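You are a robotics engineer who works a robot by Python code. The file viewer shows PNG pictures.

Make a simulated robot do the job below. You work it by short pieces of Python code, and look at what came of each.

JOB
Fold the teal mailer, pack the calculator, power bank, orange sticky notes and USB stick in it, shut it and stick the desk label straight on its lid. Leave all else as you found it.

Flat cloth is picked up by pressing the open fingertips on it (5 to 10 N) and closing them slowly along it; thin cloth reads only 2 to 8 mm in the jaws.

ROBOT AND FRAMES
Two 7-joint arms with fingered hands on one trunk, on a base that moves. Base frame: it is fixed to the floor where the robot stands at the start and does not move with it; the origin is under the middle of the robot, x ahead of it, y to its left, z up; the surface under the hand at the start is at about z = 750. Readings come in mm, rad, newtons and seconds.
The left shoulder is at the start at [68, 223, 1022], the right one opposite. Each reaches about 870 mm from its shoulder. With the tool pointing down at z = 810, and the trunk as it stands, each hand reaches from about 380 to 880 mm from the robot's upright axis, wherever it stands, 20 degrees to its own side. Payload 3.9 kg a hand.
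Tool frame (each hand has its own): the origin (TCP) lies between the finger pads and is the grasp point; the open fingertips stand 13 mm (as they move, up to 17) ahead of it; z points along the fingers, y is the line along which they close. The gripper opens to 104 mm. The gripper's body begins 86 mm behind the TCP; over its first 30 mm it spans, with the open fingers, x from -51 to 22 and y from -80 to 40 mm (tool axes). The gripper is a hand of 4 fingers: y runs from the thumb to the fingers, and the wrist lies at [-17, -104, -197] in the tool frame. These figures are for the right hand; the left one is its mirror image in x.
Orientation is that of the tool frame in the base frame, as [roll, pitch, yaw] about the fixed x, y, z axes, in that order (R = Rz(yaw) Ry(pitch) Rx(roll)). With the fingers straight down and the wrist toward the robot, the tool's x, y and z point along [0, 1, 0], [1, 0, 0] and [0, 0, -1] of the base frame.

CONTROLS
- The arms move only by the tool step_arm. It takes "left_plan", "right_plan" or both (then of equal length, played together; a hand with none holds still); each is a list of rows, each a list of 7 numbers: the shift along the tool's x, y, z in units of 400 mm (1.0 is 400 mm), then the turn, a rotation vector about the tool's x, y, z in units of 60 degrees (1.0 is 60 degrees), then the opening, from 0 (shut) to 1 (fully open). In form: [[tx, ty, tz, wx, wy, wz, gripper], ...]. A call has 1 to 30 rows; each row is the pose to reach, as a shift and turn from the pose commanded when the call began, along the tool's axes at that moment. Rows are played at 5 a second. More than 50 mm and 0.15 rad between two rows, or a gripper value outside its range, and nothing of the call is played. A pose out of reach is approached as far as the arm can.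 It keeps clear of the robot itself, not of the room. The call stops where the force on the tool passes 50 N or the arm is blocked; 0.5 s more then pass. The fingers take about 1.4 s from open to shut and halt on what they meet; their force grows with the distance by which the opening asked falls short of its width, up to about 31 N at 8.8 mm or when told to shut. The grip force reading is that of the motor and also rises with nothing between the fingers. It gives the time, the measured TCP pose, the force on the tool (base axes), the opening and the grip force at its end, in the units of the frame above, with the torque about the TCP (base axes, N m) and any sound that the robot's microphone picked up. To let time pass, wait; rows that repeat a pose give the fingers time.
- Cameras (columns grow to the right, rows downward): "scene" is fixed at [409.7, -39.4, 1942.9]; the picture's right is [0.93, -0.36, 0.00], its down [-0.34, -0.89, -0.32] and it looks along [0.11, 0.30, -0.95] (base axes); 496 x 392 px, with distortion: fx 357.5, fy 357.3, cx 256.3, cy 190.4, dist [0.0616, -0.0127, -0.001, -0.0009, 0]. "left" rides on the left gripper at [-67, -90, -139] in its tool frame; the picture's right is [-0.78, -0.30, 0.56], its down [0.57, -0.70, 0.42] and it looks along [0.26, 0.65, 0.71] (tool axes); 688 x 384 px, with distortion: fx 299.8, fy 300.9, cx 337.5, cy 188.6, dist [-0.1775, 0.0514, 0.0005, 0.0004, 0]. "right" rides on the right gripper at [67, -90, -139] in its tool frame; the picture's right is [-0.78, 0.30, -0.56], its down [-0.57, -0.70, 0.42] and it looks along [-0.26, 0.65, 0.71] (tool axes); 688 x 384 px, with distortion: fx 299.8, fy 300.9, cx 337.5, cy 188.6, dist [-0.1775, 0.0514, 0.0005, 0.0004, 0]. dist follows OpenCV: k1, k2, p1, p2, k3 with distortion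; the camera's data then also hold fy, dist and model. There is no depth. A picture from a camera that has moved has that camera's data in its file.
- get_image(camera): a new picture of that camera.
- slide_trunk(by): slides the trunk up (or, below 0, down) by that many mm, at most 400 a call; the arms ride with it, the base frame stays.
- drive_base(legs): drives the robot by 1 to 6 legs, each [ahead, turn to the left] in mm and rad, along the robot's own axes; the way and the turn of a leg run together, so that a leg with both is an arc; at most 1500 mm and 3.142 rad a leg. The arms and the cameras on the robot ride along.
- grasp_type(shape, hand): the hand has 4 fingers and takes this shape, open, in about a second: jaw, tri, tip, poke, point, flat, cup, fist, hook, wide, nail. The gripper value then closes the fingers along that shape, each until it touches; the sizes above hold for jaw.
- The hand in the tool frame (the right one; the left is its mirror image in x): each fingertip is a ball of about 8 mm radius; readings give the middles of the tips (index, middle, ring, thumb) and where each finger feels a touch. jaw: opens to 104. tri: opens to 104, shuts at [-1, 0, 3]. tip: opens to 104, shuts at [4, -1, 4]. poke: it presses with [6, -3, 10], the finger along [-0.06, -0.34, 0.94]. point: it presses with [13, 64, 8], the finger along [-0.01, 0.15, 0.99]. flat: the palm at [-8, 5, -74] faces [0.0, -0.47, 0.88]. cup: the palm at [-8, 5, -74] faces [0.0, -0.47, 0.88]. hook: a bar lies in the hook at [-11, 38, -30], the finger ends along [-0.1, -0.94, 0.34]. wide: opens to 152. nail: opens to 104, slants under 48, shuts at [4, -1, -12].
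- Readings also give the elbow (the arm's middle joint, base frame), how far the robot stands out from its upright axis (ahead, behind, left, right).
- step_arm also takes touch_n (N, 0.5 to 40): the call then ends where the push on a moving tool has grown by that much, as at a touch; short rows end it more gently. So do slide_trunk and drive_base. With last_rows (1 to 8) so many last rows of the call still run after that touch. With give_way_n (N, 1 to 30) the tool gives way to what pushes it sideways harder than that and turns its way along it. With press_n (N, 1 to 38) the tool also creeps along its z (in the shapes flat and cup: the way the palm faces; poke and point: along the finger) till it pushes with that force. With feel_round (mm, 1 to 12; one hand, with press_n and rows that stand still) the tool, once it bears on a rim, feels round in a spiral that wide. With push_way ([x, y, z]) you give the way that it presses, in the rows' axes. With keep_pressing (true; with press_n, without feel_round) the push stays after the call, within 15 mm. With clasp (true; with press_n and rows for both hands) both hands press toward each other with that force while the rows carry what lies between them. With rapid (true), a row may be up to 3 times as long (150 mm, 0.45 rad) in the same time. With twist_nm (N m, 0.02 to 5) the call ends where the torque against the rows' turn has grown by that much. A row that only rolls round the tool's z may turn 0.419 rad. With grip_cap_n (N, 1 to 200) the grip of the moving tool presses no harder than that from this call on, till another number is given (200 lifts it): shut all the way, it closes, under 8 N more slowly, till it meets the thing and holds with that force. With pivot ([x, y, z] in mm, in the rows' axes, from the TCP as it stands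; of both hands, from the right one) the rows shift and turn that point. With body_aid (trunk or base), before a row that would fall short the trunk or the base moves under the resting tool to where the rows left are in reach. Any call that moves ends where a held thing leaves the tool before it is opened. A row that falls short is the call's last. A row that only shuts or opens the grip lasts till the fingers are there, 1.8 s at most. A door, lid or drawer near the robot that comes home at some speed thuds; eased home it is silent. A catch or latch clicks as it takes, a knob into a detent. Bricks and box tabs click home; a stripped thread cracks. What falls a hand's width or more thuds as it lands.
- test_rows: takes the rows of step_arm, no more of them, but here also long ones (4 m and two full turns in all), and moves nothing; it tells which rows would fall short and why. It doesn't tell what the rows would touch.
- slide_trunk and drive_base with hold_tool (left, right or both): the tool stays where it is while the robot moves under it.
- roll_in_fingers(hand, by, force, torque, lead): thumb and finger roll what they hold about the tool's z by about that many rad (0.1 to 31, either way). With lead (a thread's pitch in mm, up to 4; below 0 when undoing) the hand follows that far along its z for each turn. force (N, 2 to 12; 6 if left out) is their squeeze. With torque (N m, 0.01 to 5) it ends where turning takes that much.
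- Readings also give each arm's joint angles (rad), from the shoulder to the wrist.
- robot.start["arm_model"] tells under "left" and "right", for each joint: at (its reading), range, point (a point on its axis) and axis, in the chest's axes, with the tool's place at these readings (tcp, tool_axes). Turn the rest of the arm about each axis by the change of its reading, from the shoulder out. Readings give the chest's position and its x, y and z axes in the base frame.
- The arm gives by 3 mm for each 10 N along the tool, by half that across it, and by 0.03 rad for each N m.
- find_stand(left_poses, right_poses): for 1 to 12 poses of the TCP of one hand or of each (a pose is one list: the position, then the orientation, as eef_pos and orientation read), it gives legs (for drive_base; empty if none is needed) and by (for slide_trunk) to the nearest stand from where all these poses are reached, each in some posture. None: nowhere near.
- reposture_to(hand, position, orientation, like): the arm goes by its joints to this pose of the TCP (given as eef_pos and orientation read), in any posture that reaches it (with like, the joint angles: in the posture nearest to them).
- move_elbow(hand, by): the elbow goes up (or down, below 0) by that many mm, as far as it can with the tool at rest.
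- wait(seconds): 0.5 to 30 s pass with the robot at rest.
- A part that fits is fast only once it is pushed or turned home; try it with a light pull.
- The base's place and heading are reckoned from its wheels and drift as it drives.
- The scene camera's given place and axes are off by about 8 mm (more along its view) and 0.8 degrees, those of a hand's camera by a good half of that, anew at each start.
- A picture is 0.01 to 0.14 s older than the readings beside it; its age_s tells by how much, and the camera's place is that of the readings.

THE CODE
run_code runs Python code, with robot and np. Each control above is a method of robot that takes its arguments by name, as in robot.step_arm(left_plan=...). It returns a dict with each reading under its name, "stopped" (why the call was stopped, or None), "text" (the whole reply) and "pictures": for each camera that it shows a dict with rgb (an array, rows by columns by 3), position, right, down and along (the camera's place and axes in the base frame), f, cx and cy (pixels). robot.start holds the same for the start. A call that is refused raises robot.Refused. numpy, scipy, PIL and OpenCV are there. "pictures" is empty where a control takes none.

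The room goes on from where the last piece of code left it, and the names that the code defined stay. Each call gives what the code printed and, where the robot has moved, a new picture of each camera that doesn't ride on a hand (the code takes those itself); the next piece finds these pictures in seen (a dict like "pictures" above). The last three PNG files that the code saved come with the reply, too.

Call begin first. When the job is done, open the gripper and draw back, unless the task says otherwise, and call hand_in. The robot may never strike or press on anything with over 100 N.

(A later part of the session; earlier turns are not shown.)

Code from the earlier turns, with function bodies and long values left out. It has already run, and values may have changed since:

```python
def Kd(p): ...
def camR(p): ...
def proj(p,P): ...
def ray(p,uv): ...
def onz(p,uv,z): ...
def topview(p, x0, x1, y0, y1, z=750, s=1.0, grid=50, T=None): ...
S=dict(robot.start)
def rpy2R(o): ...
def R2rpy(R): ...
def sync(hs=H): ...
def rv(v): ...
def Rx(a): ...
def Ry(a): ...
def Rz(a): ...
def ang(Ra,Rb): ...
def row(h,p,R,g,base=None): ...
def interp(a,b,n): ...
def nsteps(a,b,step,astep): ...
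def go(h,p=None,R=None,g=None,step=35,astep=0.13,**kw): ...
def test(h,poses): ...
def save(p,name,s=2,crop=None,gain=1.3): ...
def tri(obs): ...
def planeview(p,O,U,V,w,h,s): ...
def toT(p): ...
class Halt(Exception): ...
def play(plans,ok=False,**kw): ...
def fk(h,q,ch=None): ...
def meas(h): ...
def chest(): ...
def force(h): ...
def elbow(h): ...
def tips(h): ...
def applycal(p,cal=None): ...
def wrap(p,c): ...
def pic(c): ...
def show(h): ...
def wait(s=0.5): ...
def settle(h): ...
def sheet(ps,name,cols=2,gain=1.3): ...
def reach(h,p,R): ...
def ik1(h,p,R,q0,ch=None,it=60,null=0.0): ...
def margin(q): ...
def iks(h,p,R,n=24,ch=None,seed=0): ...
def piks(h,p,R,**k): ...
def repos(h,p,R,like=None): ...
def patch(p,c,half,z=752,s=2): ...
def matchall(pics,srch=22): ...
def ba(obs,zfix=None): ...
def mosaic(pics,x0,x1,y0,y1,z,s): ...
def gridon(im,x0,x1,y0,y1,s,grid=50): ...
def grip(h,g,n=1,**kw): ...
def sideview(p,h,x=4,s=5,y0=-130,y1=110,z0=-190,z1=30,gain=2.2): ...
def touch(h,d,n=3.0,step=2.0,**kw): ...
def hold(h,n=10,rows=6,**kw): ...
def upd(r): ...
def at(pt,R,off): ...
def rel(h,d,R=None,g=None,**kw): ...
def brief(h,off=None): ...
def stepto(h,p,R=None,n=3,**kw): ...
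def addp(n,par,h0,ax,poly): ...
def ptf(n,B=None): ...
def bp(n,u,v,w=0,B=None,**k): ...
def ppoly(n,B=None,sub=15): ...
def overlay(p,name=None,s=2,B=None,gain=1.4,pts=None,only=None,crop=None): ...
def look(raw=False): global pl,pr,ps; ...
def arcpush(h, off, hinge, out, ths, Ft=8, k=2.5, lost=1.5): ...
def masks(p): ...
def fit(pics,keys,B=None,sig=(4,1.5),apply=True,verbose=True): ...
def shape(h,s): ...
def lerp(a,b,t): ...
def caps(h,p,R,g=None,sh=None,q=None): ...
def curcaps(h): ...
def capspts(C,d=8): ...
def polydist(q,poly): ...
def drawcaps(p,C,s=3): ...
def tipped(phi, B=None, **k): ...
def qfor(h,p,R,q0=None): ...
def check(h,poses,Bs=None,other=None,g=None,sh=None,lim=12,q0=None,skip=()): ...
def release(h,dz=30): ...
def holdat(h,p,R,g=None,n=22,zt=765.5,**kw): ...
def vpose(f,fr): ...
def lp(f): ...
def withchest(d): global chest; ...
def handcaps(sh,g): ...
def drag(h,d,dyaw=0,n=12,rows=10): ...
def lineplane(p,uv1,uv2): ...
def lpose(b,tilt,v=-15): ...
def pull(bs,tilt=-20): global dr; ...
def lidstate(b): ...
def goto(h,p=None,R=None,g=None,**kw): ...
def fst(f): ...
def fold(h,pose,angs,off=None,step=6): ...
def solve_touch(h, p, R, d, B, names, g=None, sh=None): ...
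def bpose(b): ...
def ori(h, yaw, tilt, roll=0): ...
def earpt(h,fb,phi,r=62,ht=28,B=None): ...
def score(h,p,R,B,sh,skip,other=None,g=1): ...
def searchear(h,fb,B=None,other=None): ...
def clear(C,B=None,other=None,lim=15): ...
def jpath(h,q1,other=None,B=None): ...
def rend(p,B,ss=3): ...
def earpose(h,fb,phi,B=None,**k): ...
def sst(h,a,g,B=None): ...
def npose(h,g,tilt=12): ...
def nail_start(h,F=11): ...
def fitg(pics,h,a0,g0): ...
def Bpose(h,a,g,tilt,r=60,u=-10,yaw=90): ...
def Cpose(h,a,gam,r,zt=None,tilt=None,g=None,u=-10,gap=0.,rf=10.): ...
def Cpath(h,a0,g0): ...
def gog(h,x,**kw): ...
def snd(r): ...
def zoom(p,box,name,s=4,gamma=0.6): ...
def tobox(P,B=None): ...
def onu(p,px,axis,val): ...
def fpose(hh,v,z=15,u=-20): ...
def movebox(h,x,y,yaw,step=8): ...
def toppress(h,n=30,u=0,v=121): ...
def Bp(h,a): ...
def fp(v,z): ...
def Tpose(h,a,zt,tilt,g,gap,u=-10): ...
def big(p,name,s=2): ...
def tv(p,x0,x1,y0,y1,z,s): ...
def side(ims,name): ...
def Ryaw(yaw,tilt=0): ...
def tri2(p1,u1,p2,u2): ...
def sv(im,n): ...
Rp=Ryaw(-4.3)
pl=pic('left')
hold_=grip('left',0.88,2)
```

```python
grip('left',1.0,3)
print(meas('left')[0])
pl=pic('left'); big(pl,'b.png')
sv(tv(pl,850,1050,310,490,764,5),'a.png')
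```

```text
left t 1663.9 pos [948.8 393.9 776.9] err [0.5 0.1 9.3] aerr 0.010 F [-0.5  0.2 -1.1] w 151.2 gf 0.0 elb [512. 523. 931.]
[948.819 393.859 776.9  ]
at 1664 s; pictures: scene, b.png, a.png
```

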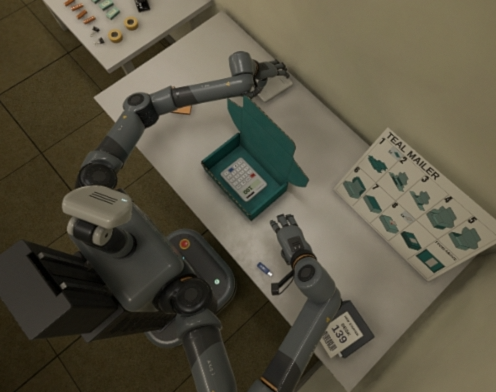

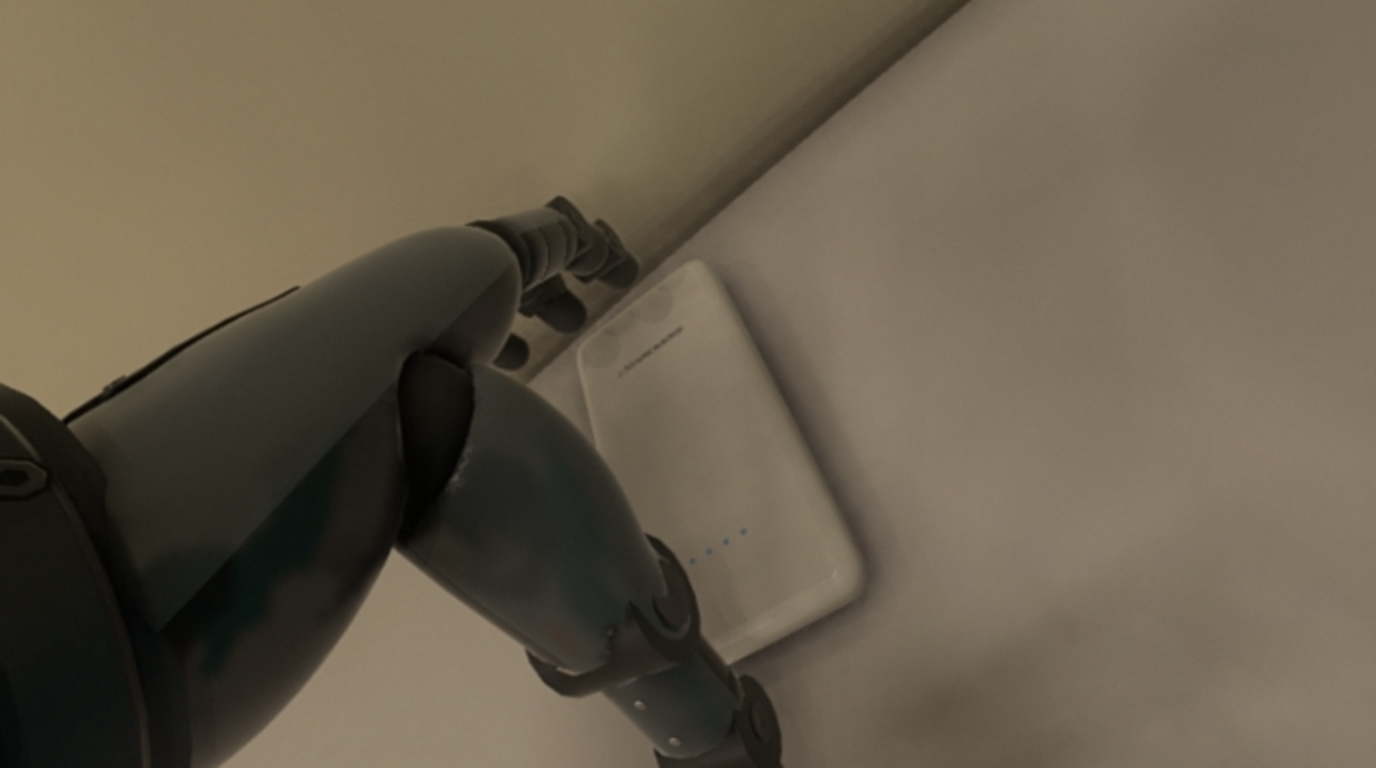

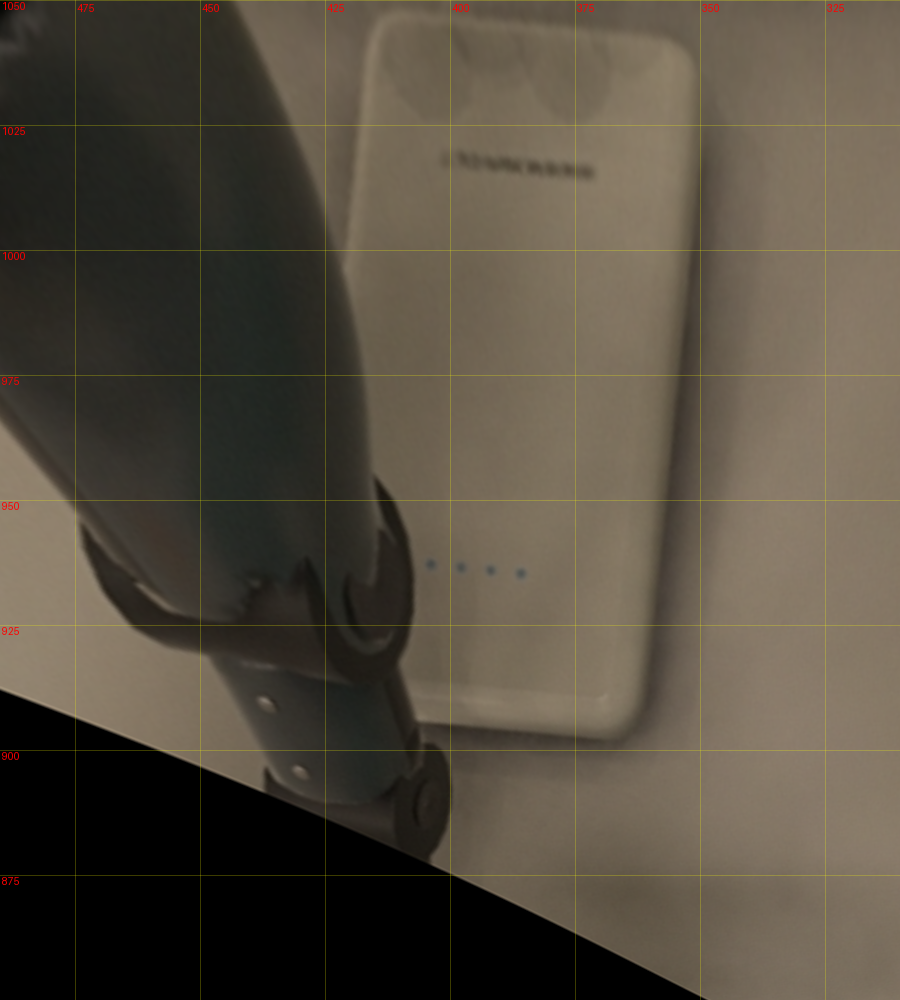

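```python
sync('left') if False else sync()
Rp=Ryaw(-6.1)
go('left',np.array([948.8,394,795]),Rp,g=1.0,step=10)
go('left',np.array([978,390,790]),Rp,g=1.0,step=10)
print(clear(curcaps('left'),lim=15))
r=touch('left',np.array([0,0,-22.]),n=2.5,step=3)
print(tips('left'))
pl=pic('left'); big(pl,'b.png')
sv(tv(pl,870,1070,310,490,764,5),'a.png')
```

```text
left t 1666.9 pos [948.7 394.5 786.1] err [-0.1  0.5 -8.9] aerr 0.004 F [-0.2  0.9  0.9] w 151.2 gf 0.0 elb [513. 524. 935.]
left t 1667.9 pos [975.9 388.4 779.5] err [ -2.1  -1.6 -10.5] aerr 0.006 F [-0.1  0.8 -0.8] w 151.2 gf 0.1 elb [533. 487. 940.]
[(-2, 'ring2', 'wall'), (1, 'middle2', 'wall'), (1, 'ring1', 'wall'), (3, 'index2', 'wall'), (4, 'middle1', 'wall'), (6, 'fore', 'dustL'), (6, 'index1', 'wall'), (15, 'ring0', 'wall')]
left t 1670.1 pos [979.3 389.6 757.2] err [  1.3  -0.4 -10.8] aerr 0.004 F [0.1 0.9 0.2] w 151.2 gf 0.0 elb [533. 486. 932.]
[[1061.038  365.576  771.599]
 [1064.16   391.29   769.897]
 [1065.829  417.36   773.501]
 [ 895.816  398.774  771.702]]
at 1670 s; pictures: scene, b.png, a.png
```

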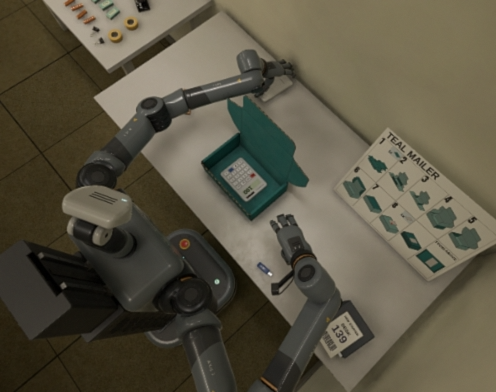

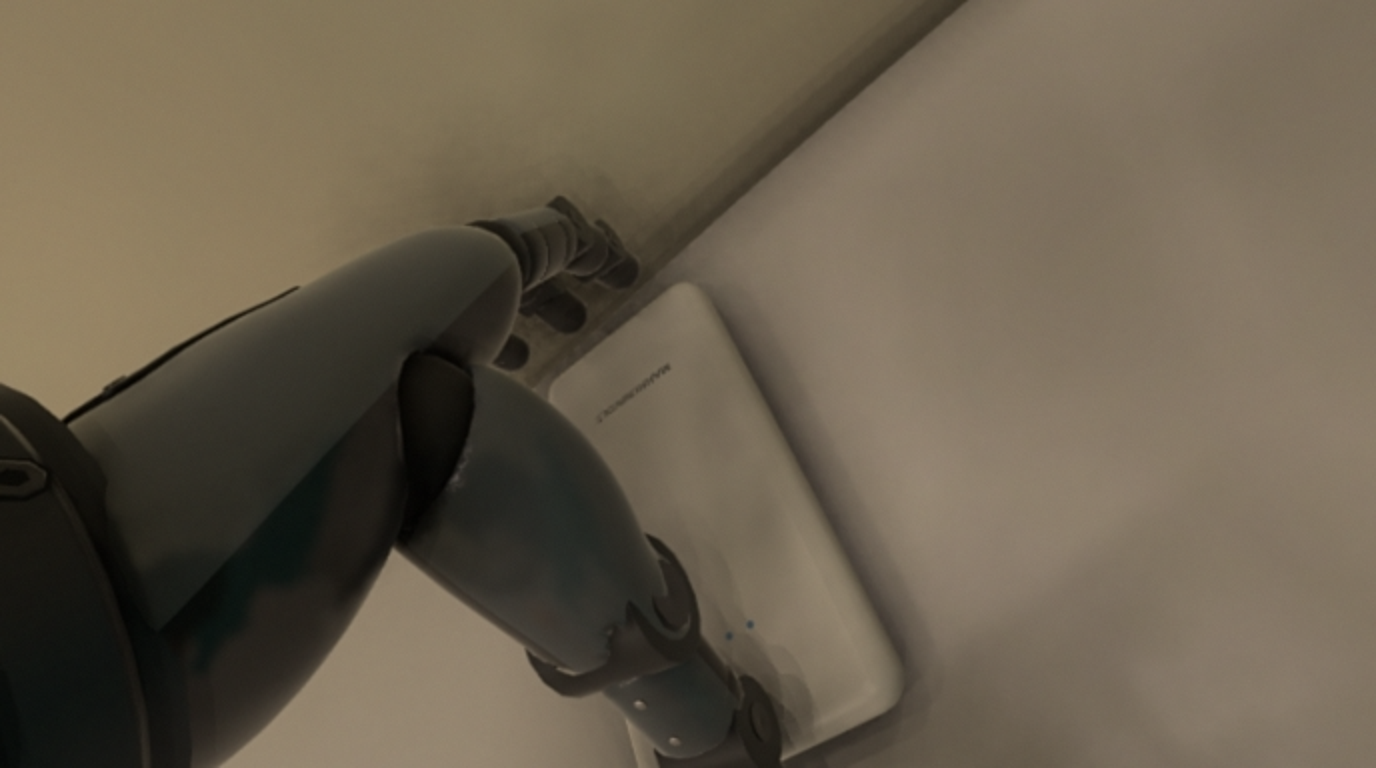

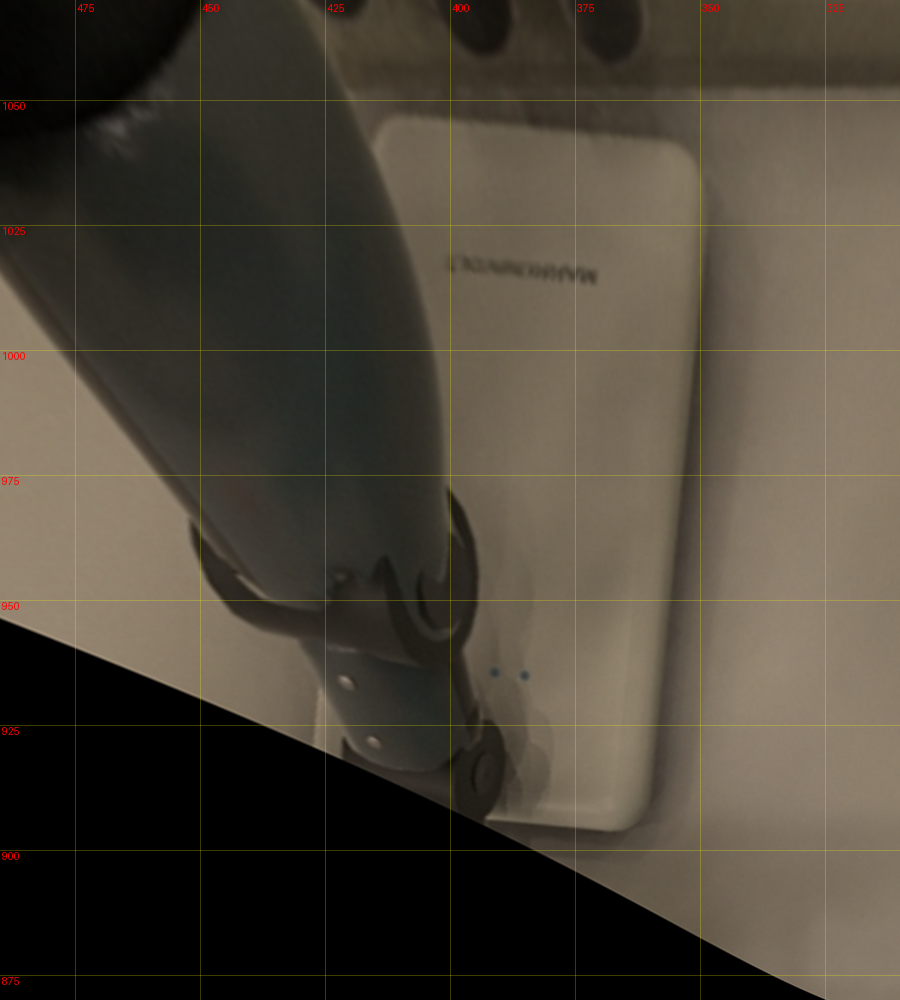

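```python
sync()
go('left',np.array([977,390,755]),Rp,g=1.0,step=3)
r=touch('left',np.array([0,0,-7.]),n=2.5,step=1.5)
print(tips('left'))
go('left',np.array([977,390,749.]),Rp,g=0.96,step=3); hold_=grip('left',0.96,1)
print(tips('left'),force('left'))
go('left',np.array([977,390,750.]),Rp,g=0.91,step=3)
grip('left',0.72,5,grip_cap_n=24)
print(tips('left'),S['left_fingertips'])
print([l for l in S['text'].split('\n') if 'touch' in l])
```

```text
left t 1673.0 pos [975.3 390.8 756.5] err [-1.7  0.8  1.5] aerr 0.004 F [0.8 0.  0.1] w 151.2 gf 0.2 elb [530. 490. 930.]
left t 1674.4 pos [976.3 389.2 749.8] err [-0.7 -0.8  1.8] aerr 0.006 F [0.4 0.5 1.9] w 151.4 gf 0.0 elb [531. 490. 928.]
[[1058.141  365.172  764.031]
 [1061.259  390.887  762.329]
 [1062.936  416.955  765.935]
 [ 892.92   398.37   764.47 ]]
left t 1675.2 pos [974.3 390.1 753.1] err [-2.7  0.1  4.1] aerr 0.006 F [-0.4 -0.2  4.1] w 146.5 gf 6.4 elb [526. 485. 927.]
left t 1676.0 pos [975.2 391.1 751.5] err [-1.8  1.1  2.5] aerr 0.005 F [-0.3  0.2  2.9] w 145.8 gf 1.1 elb [526. 485. 927.]
[[1053.1    367.315  763.233]
 [1056.481  393.303  762.53 ]
 [1053.927  419.323  760.755]
 [ 894.785  400.044  763.872]] [-0.34   0.234  2.9  ]
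left t 1676.6 pos [975.3 390.9 751.3] err [-1.7  0.9  1.3] aerr 0.008 F [-1.3  0.4  2.8] w 145.7 gf 4.8 elb [526. 485. 927.]
left t 1677.8 pos [975.1 390.9 751.7] err [-1.9  0.9  1.7] aerr 0.006 F [0.6 0.4 2.5] w 145.5 gf 4.6 elb [529. 490. 928.]
[[1052.111  367.274  763.188]
 [1055.166  392.889  760.735]
 [1052.865  418.181  760.113]
 [ 896.017  400.832  764.443]] [[-15.2, 79.0, -11.9], [10.6, 79.3, -9.5], [35.5, 74.3, -8.9], [1.4, -79.8, -12.3]]
['left_touch: [[-15.3, 73.2, -11.2], [10.9, 72.9, -10.0], [31.1, 70.6, -9.2], [-1.1, -65.3, -14.0]]']
at 1678 s; pictures: scene
```

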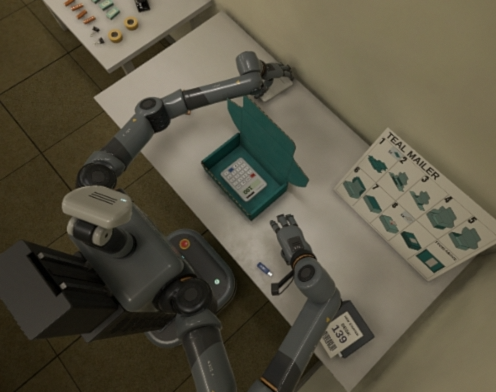

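```python
for dx in [-85,-135,-185,-235]:
    withchest(np.array([dx,0,0.]))
    for yaw in [0,-10]:
        print('x_r',round(chest()[0][0]),'yaw',yaw); piks('left',np.array([638,179,788.]),Ryaw(yaw,0))
withchest(np.zeros(3))
```

```text
x_r 98 yaw 0
[ 1.8   0.94 -1.64  1.84 -1.92  1.13 -1.74] m 0.67 elb [ 426.  500. 1099.] wr [534. 196. 985.]
[ 1.16  0.84 -1.16  2.14  0.75 -1.55  1.48] m 0.37 elb [426. 527. 938.] wr [534. 196. 985.]
[ 0.67  0.28 -0.68  2.03  0.19 -1.87  0.92] m 0.13 elb [374. 421. 772.] wr [534. 196. 985.]
x_r 98 yaw -10
[ 1.76  0.99 -1.61  1.85 -1.9   1.02 -1.94] m 0.66 elb [ 420.  517. 1090.] wr [538. 214. 985.]
[ 1.14  0.89 -1.13  2.16  0.78 -1.43  1.3 ] m 0.35 elb [417. 540. 939.] wr [538. 214. 985.]
[ 0.65  0.32 -0.64  2.06  0.28 -1.8   0.77] m 0.21 elb [370. 433. 771.] wr [538. 214. 985.]
[ 0.41 -0.4  -0.01  2.05  2.8   1.78  2.93] m 0.00 elb [290. 258. 742.] wr [538. 214. 984.]
x_r 48 yaw 0
[ 1.78  0.88 -1.64  1.65 -1.88  1.07 -1.87] m 0.87 elb [ 387.  487. 1089.] wr [534. 196. 985.]
[ 1.12  0.74 -1.07  1.95  0.72 -1.53  1.33] m 0.48 elb [383. 506. 918.] wr [534. 196. 985.]
[ 0.74  0.25 -0.62  1.84  0.21 -1.78  0.86] m 0.23 elb [341. 408. 786.] wr [534. 196. 985.]
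x_r 48 yaw -10
[ 1.73  0.93 -1.61  1.66 -1.85  0.97 -2.08] m 0.86 elb [ 382.  503. 1081.] wr [538. 214. 985.]
[ 1.13  0.8  -1.08  1.97  0.78 -1.39  1.17] m 0.54 elb [377. 520. 926.] wr [538. 214. 985.]
[ 0.57 -0.4   0.13  1.87  2.81  1.7   2.92] m 0.00 elb [272. 256. 762.] wr [538. 214. 984.]
x_r -2 yaw 0
[ 1.75  0.79 -1.64  1.43 -1.83  1.02 -2.01] m 0.93 elb [ 348.  469. 1076.] wr [534. 196. 985.]
[ 1.09  0.6  -0.96  1.73  0.65 -1.51  1.16] m 0.50 elb [340. 474. 895.] wr [534. 196. 985.]
x_r -2 yaw -10
[ 1.7   0.84 -1.61  1.44 -1.78  0.92 -2.23] m 0.77 elb [ 345.  483. 1069.] wr [538. 214. 985.]
[ 1.1   0.67 -0.99  1.75  0.75 -1.38  1.02] m 0.63 elb [337. 491. 907.] wr [538. 214. 985.]
x_r -52 yaw 0
[ 1.71  0.69 -1.62  1.18 -1.76  0.98 -2.18] m 0.82 elb [ 310.  444. 1060.] wr [534. 196. 985.]
[ 1.1   0.46 -0.87  1.47  0.59 -1.46  1.  ] m 0.55 elb [298. 436. 886.] wr [534. 196. 985.]
x_r -52 yaw -10
[ 1.11  0.53 -0.9   1.5   0.71 -1.35  0.86] m 0.66 elb [297. 454. 896.] wr [538. 214. 985.]
[ 1.66  0.73 -1.58  1.19 -1.7   0.9  -2.41] m 0.59 elb [ 308.  458. 1051.] wr [538. 214. 985.]
at 1678 s; pictures: none, as the robot has not moved
```

```python
P=[(np.array([940,415,750.5]),Ryaw(-8)),(np.array([880,455,750.5]),Ryaw(-10)),(np.array([830,475,750.5]),Ryaw(-10))]
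check('left',P,g=0.95,sh='wide',lim=10,skip=('table',))
for p_,R_ in P:
    go('left',p_,R_,step=8)
pl=pic('left'); big(pl,'b.png')
```

```text
0 [940. 415. 750.] ik 0 m 0.97 [(4, 'index2', 'table'), (4, 'middle2', 'table'), (4, 'ring2', 'table'), (4, 'thumb2', 'table')]
1 [880. 455. 750.] ik 0 m 0.95 [(4, 'index2', 'table'), (4, 'middle2', 'table'), (4, 'ring2', 'table'), (4, 'thumb2', 'table')]
2 [830. 475. 750.] ik 0 m 0.73 [(4, 'index2', 'table'), (4, 'middle2', 'table'), (4, 'ring2', 'table'), (4, 'thumb2', 'table')]
left t 1681.5 pos [938.6 414.4 752.5] err [-1.4 -0.6  2. ] aerr 0.009 F [ 0.7 -0.1  3.8] w 142.8 gf 4.6 elb [503. 537. 917.]
left t 1684.0 pos [878.  454.5 754.3] err [-2.  -0.5  3.8] aerr 0.008 F [0.6 0.7 4.3] w 143.3 gf 5.2 elb [445. 598. 922.]
left t 1686.0 pos [828.9 475.8 752.5] err [-1.1  0.8  2. ] aerr 0.006 F [1.6 0.4 2.8] w 141.7 gf 4.9 elb [400. 630. 931.]
at 1686 s; pictures: scene, b.png
```

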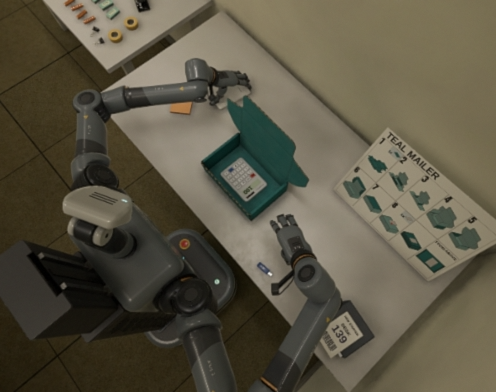

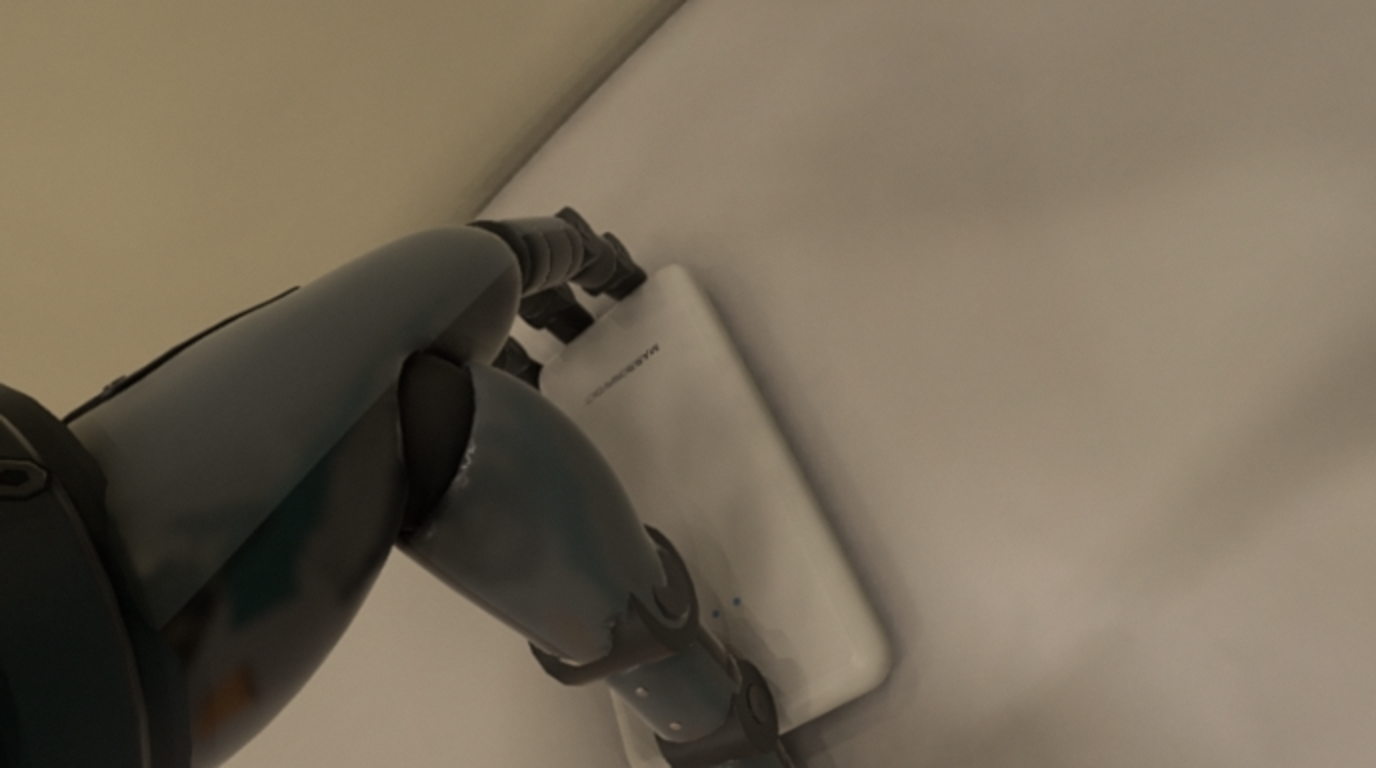

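```python
for yaw in [-100,-85,-75]:
    print(yaw); piks('left',np.array([832,475,763.]),Ryaw(yaw))
check('left',[(np.array([830,475,750.5]),Ryaw(a)) for a in (0,10)],g=0.95,sh='wide',lim=25)
```

```text
-100
[ 1.24  0.85 -0.85  0.74  1.93 -1.72 -1.58] m 0.28 elb [518. 524. 965.] wr [867. 575. 960.]
[ 1.37  0.8  -1.72  0.31 -0.51  1.7   1.1 ] m 0.27 elb [529. 504. 970.] wr [867. 575. 960.]
[ 1.28  0.71 -0.86  0.19 -1.33  1.8   1.12] m 0.15 elb [535. 489. 960.] wr [867. 575. 960.]
[1.58 0.29 2.13 0.76 1.78 1.91 0.68] m 0.09 elb [559. 406. 989.] wr [867. 575. 960.]
[ 1.48  0.36  1.44  0.3  -0.55 -1.94 -1.98] m 0.07 elb [555. 430. 986.] wr [867. 575. 960.]
[ 1.66  0.63 -2.56  0.35 -2.86 -1.66 -1.96] m 0.00 elb [ 549.  452. 1019.] wr [867. 575. 960.]
-85
[ 1.3   1.01 -1.49  0.66 -0.66  1.44  1.42] m 0.57 elb [497. 556. 981.] wr [840. 580. 960.]
[ 0.98  0.81 -0.36  1.03  1.58 -1.71 -1.23] m 0.30 elb [493. 543. 906.] wr [840. 580. 960.]
[1.66 0.19 2.17 1.03 1.82 1.82 0.77] m 0.19 elb [ 560.  370. 1002.] wr [840. 580. 960.]
[ 1.57  0.21  1.78  0.63 -0.88 -1.87 -1.94] m 0.14 elb [560. 383. 988.] wr [840. 580. 960.]
-75
[ 1.27  1.11 -1.45  0.83 -0.69  1.29  1.6 ] m 0.72 elb [478. 578. 986.] wr [821. 580. 960.]
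[ 0.91  0.9  -0.42  1.17  1.63 -1.56 -1.04] m 0.45 elb [473. 566. 904.] wr [821. 580. 960.]
[1.69 0.13 2.18 1.18 1.88 1.76 0.86] m 0.25 elb [ 559.  349. 1007.] wr [821. 580. 960.]
[ 1.6   0.13  1.82  0.8  -0.9  -1.81 -1.87] m 0.20 elb [560. 359. 990.] wr [821. 580. 960.]
0 [830. 475. 750.] ik 0 m 0.70 [(4, 'index2', 'table'), (4, 'middle2', 'table'), (4, 'ring2', 'table'), (4, 'thumb2', 'table'), (13, 'index1', 'table'), (13, 'middle1', 'table'), (13, 'ring1', 'table')]
1 [830. 475. 750.] ik 0 m 0.69 [(2, 'cam', 'dustL'), (4, 'index2', 'table'), (4, 'middle2', 'table'), (4, 'ring2', 'table'), (4, 'thumb2', 'table'), (13, 'index1', 'table'), (13, 'middle1', 'table')]
at 1686 s; pictures: none, as the robot has not moved
```

```python
go('left',np.array([830,492,750.5]),Ryaw(0),step=6,astep=0.04)
go('left',np.array([828,495,750.5]),Ryaw(10),step=6,astep=0.04)
grip('left',1.0,3)
go('left',np.array([828,497,790]),Ryaw(10),step=8)
go('left',np.array([828,520,860]),Ryaw(-10),step=20)
shape('left','jaw')
go('left',np.array([828,520,860]),Ryaw(-80),g=1)
pl=pic('left'); big(pl,'b.png')
sv(tv(pl,730,930,400,600,764,5),'a.png')
```

```text
left t 1689.7 pos [828.  492.3 753.8] err [-2.   0.3  3.3] aerr 0.009 F [-0.1 -2.6  4.5] w 142.8 gf 5.0 elb [397. 635. 931.]
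left t 1691.3 pos [828.  495.9 754.3] err [0.  0.9 3.8] aerr 0.010 F [0.7 0.3 2.5] w 140.0 gf 4.9 elb [397. 634. 927.]
left t 1692.9 pos [827.5 496.5 752.8] err [-0.5  1.5  2.3] aerr 0.008 F [-0.1  0.4 -0.5] w 151.9 gf 0.0 elb [403. 630. 928.]
left t 1694.4 pos [826.9 496.1 791. ] err [-1.1 -0.9  1. ] aerr 0.008 F [0.2 0.  0.7] w 151.9 gf 0.0 elb [402. 632. 945.]
left t 1695.8 pos [826.6 521.  861.9] err [-1.4  1.   1.9] aerr 0.003 F [-0.2  0.5 -1. ] w 151.9 gf 0.0 elb [393. 639. 974.]
left t 1699.6 pos [826.8 521.2 861.9] err [-1.2  1.2  1.9] aerr 0.005 F [-0.3  0.1  0.8] w 97.1 gf 0.1 elb [486. 568. 980.]
at 1700 s; pictures: scene, b.png, a.png
```

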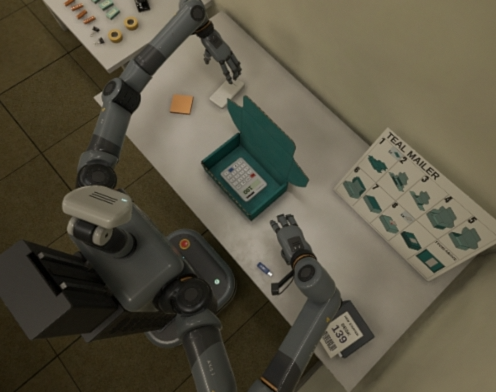

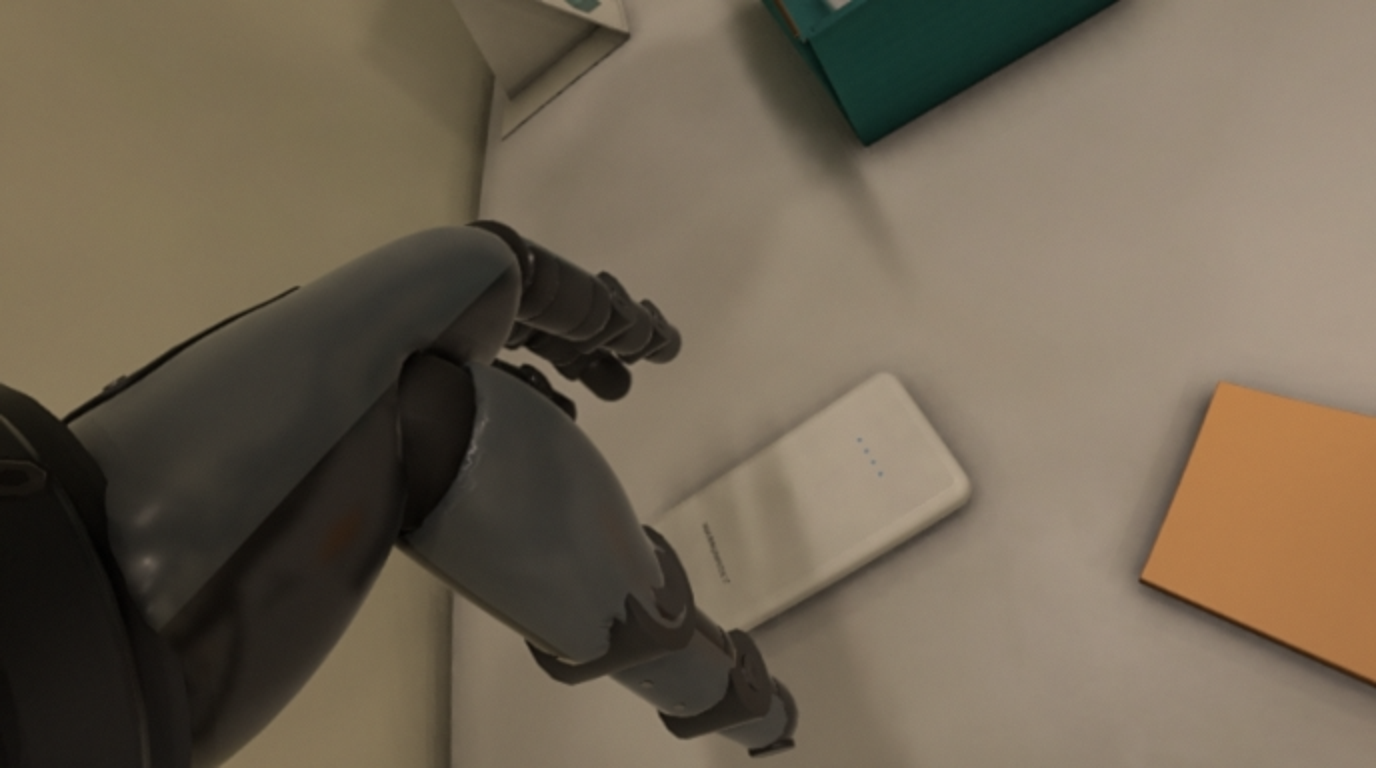

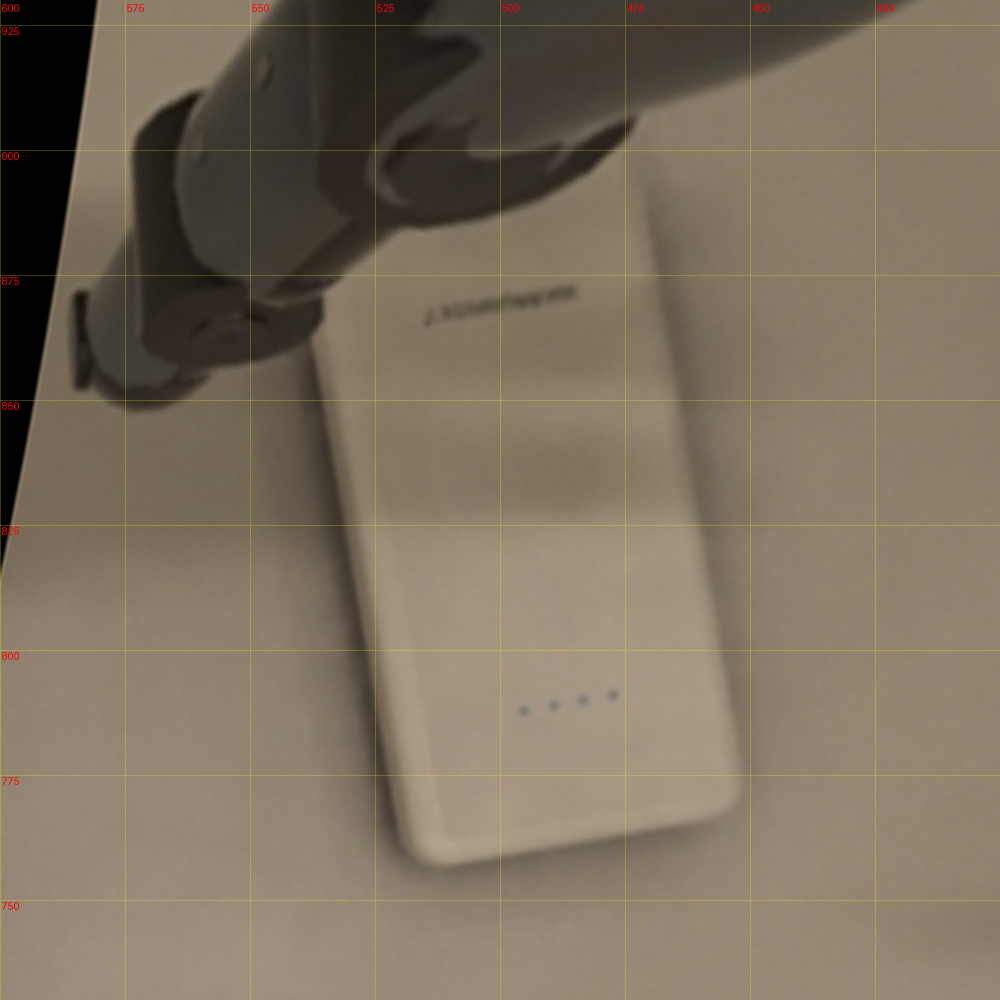

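```python
Rp=Ryaw(-80.2)
go('left',np.array([825,492.4,800]),Rp,g=0.82,step=15)
go('left',np.array([825,492.4,780]),Rp,g=0.82,step=10)
r=touch('left',np.array([0,0,-20.]),n=2.5,step=2)
print(tips('left'),S['left_fingertips'])
p=meas('left')[0]
go('left',np.array([825,492.4,p[2]+1.5]),Rp,step=3)
grip('left',0.45,5,grip_cap_n=22)
print(tips('left'),S['left_fingertips'])
print([l for l in S['text'].split('\n') if 'left_touch' in l])
pl=pic('left'); big(pl,'b.png')
```

```text
left t 1703.3 pos [823.4 491.5 801.3] err [-1.6 -0.9  1.3] aerr 0.004 F [-0.4 -1.   0.2] w 86.3 gf 0.0 elb [475. 577. 944.]
left t 1704.2 pos [823.5 491.2 780.9] err [-1.5 -1.2  0.9] aerr 0.005 F [-0.3  0.4 -0.5] w 83.0 gf 0.1 elb [474. 579. 935.]
left t 1706.6 pos [822.7 492.2 763.8] err [-2.3 -0.2  3.8] aerr 0.004 F [-0.5  0.2  1. ] w 82.9 gf 0.0 elb [471. 576. 927.]
[[821.214 440.327 760.302]
 [842.336 444.347 759.558]
 [865.121 448.77  763.311]
 [813.649 542.156 760.02 ]] [[-10.4, 50.8, 3.6], [11.1, 50.5, 4.3], [34.3, 50.1, 0.5], [-0.2, -50.8, 3.7]]
left t 1707.4 pos [823.5 491.9 766.8] err [-1.5 -0.5  1.5] aerr 0.001 F [-0.5  0.1  0.5] w 83.1 gf 0.0 elb [473. 578. 930.]
left t 1709.2 pos [823.2 492.5 766.7] err [-1.8  0.1  1.4] aerr 0.004 F [-0.8  0.7  0.1] w 57.9 gf 21.6 elb [472. 575. 928.]
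[[819.655 453.806 762.113]
 [841.057 456.248 763.588]
 [862.872 460.387 765.467]
 [816.637 531.552 764.902]] [[-10.2, 37.5, 4.5], [11.3, 38.8, 3.0], [33.5, 38.5, 1.1], [0.3, -39.6, 1.9]]
['left_touch: [[-10.1, 33.4, 5.3], [10.6, 33.8, 5.0], [33.1, 32.2, 2.0], [0.5, -34.2, 3.9]]']
at 1709 s; pictures: scene, b.png
```

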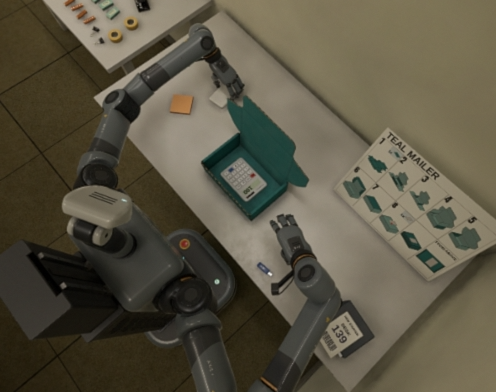

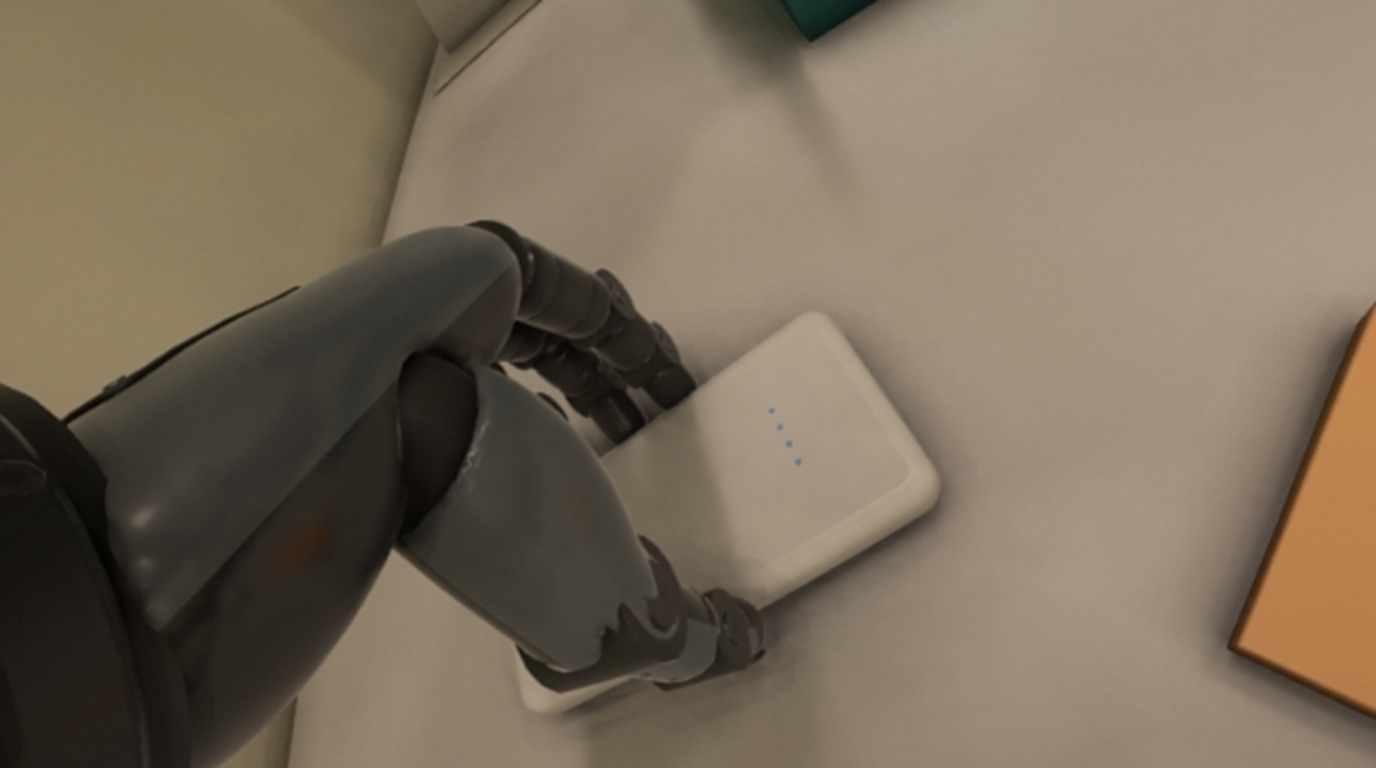

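```python
grip('left',0.78,3)
go('left',np.array([825,492.4,760.]),Rp,step=2)
print(tips('left'))
grip('left',0.45,5,grip_cap_n=20)
print(tips('left'),S['left_fingertips'])
print([l for l in S['text'].split('\n') if 'left_touch' in l])
zg=meas('left')[0][2]
go('left',np.array([825,492.4,772.]),Rp,step=3)
upd(robot.wait(seconds=0.8)); print(force('left'),S['left_grip_width'],S['left_gripper_force'],zg)
print([l for l in S['text'].split('\n') if 'left_touch' in l])
pl=pic('left'); big(pl,'b.png')
```

```text
left t 1713.0 pos [823.4 492.3 766.5] err [-1.6 -0.1  1.2] aerr 0.004 F [ 0.3 -0.2 -0.4] w 81.5 gf 0.0 elb [472. 575. 928.]
left t 1714.1 pos [823.  492.3 762.3] err [-2.  -0.1  2.3] aerr 0.004 F [-1.3  0.4  2. ] w 81.5 gf 0.1 elb [474. 577. 930.]
[[820.291 443.024 758.41 ]
 [842.592 446.114 758.444]
 [864.96  450.032 761.276]
 [814.581 541.82  759.419]]
left t 1716.0 pos [823.  492.3 762.2] err [-2.  -0.1  2.2] aerr 0.006 F [0.9 0.7 2.2] w 62.9 gf 20.0 elb [474. 577. 930.]
[[819.802 453.267 758.646]
 [840.325 456.087 758.628]
 [861.989 459.937 762.706]
 [815.624 531.945 759.056]] [[-10.0, 37.9, 3.7], [10.7, 38.7, 3.7], [32.7, 38.7, -0.4], [-0.4, -40.3, 3.0]]
['left_touch: [[-11.0, 33.3, 4.9], [11.5, 34.4, 4.8], [33.0, 33.0, 2.1], [0.4, -34.9, 2.8]]']
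left t 1717.2 pos [822.5 492.4 773.1] err [-2.5  0.   1.1] aerr 0.003 F [-0.3  0.3 -1.4] w 62.9 gf 19.7 elb [474. 576. 930.]
[ 0.667  0.071 -2.   ] 62.9 19.5 762.2
['left_touch: [[-9.4, 33.7, 4.2], [11.4, 32.7, 4.1], [33.3, 32.8, 1.6], [0.5, -35.4, 2.3]]']
at 1718 s; pictures: scene, b.png
```

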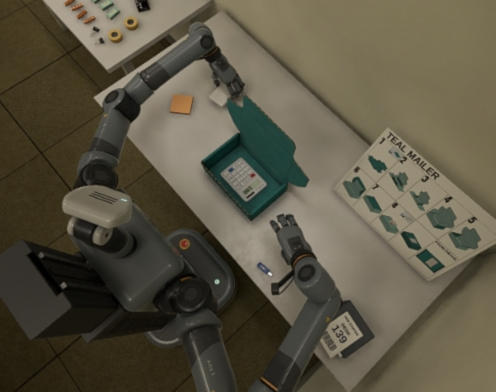

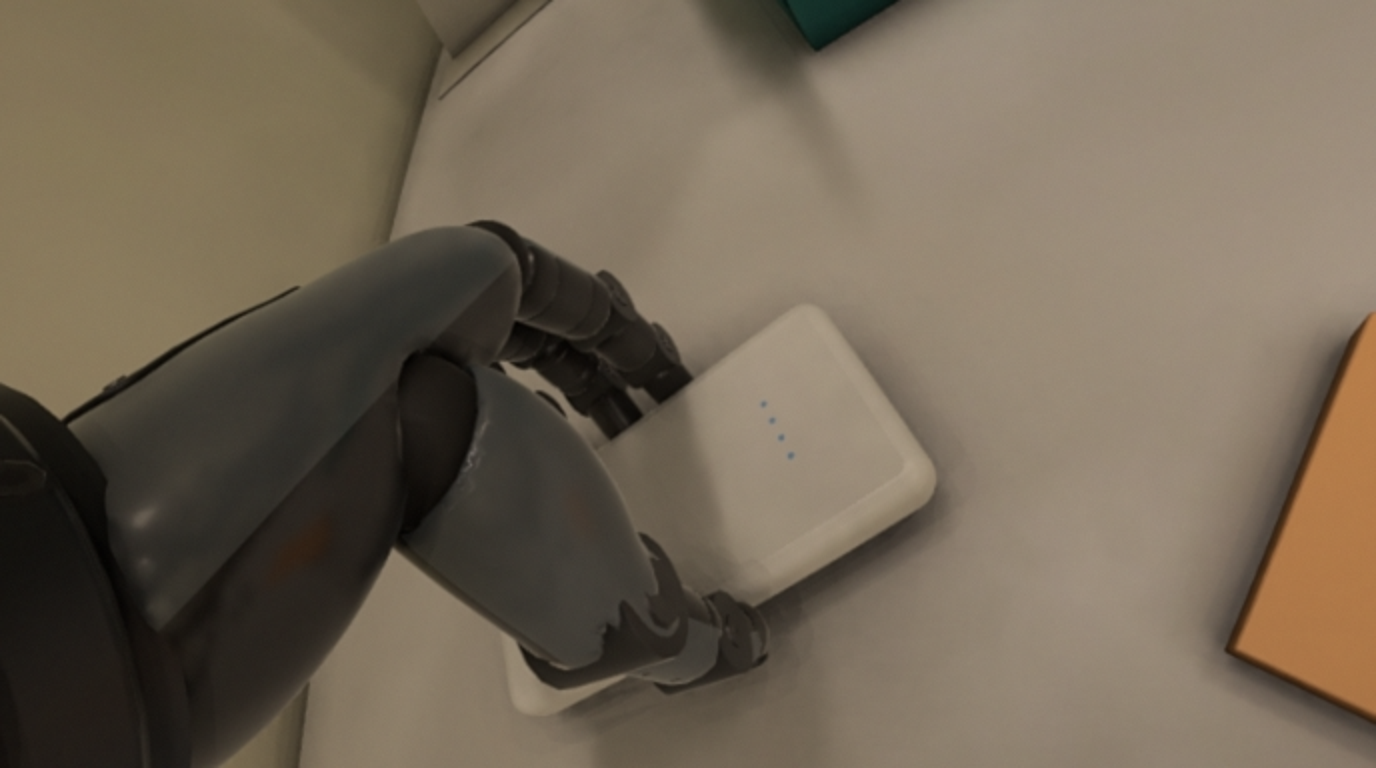

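```python
go('left',np.array([825,500,820.]),Rp,step=15)
go('left',np.array([790,500,850.]),Ryaw(-50),step=20,astep=0.1)
r=robot.drive_base(legs=[[-100,0]],hold_tool='right'); upd(r); print(r['stopped']); sync()
print(chest()[0],meas('left')[0],meas('right')[0],elbow('right'),S['left_grip_width'])
R0=Ryaw(-0.2)
P=[(np.array([640,470,880.]),Ryaw(-25)),(np.array([620,400,890.]),Ryaw(-5)),(np.array([630,280,890.]),R0),(np.array([642,173,880.]),R0),(np.array([642,173,783.]),R0)]
check('left',P,g=0.66,sh='jaw',other=curcaps('right'))
```

```text
left t 1721.5 pos [824.7 500.7 821.6] err [-0.3  0.7  1.6] aerr 0.004 F [ 0.1 -0.4 -1.9] w 59.1 gf 20.1 elb [476. 577. 953.]
left t 1723.3 pos [789.1 499.3 850.7] err [-0.9 -0.7  0.7] aerr 0.007 F [-0.3 -0.1 -2.4] w 59.2 gf 19.9 elb [395. 638. 966.]
None
[ 84.26  153.406 978.6  ] [688.72  499.433 850.   ] [558.805 -87.328 930.   ] [ 193.007 -340.986 1081.7  ] 58.7
0 [640. 470. 880.] ik 0 m 0.46 []
1 [620. 400. 890.] ik 0 m 0.23 []
2 [630. 280. 890.] ik 0 m 0.27 []
3 [642. 173. 880.] ik 0 m 0.43 []
4 [642. 173. 783.] ik 0 m 0.42 []
at 1726 s; pictures: scene
```

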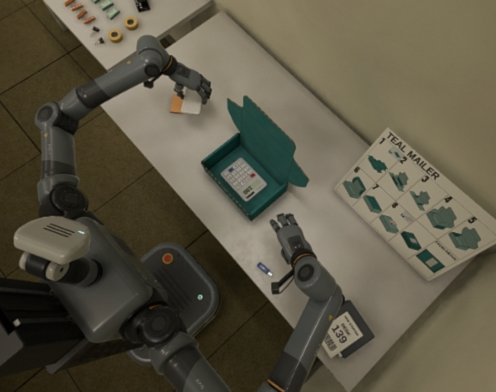

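```python
print([l for l in S['text'].split('\n') if 'left_touch' in l],S['left_fingertips'])
for p_,R_ in P[:4]:
    go('left',p_,R_,step=22,astep=0.09)
print([l for l in S['text'].split('\n') if 'left_touch' in l])
look()
```

```text
['left_touch: [[-10.4, 32.9, 3.9], [10.9, 32.8, 3.6], [32.8, 33.0, 2.1], [-1.0, -34.7, 3.1]]'] [[-10.0, 37.9, 3.7], [10.7, 38.7, 3.7], [32.9, 38.5, -0.4], [-0.1, -40.0, 2.8]]
left t 1729.6 pos [638.8 470.2 882. ] err [-1.2  0.2  2. ] aerr 0.003 F [-0.1 -0.2 -2.5] w 60.4 gf 19.3 elb [ 230.  657. 1013.]
left t 1731.0 pos [619.5 398.5 891.5] err [-0.5 -1.5  1.5] aerr 0.009 F [-0.2 -0.2 -2.2] w 60.4 gf 19.9 elb [ 260.  650. 1001.]
left t 1732.9 pos [628.5 280.4 891.3] err [-1.5  0.4  1.3] aerr 0.004 F [ 0.7 -0.3 -1.3] w 60.4 gf 19.7 elb [364. 588. 971.]
left t 1734.7 pos [641.8 173.6 881. ] err [-0.2  0.6  1. ] aerr 0.006 F [ 0.  -0.5 -2.4] w 60.5 gf 20.3 elb [429. 506. 965.]
['left_touch: [[-9.6, 32.7, 3.7], [10.5, 33.6, 4.0], [32.7, 32.6, 1.8], [0.2, -35.9, 3.1]]']
at 1735 s; pictures: scene, a.png, b.png, c.png
```

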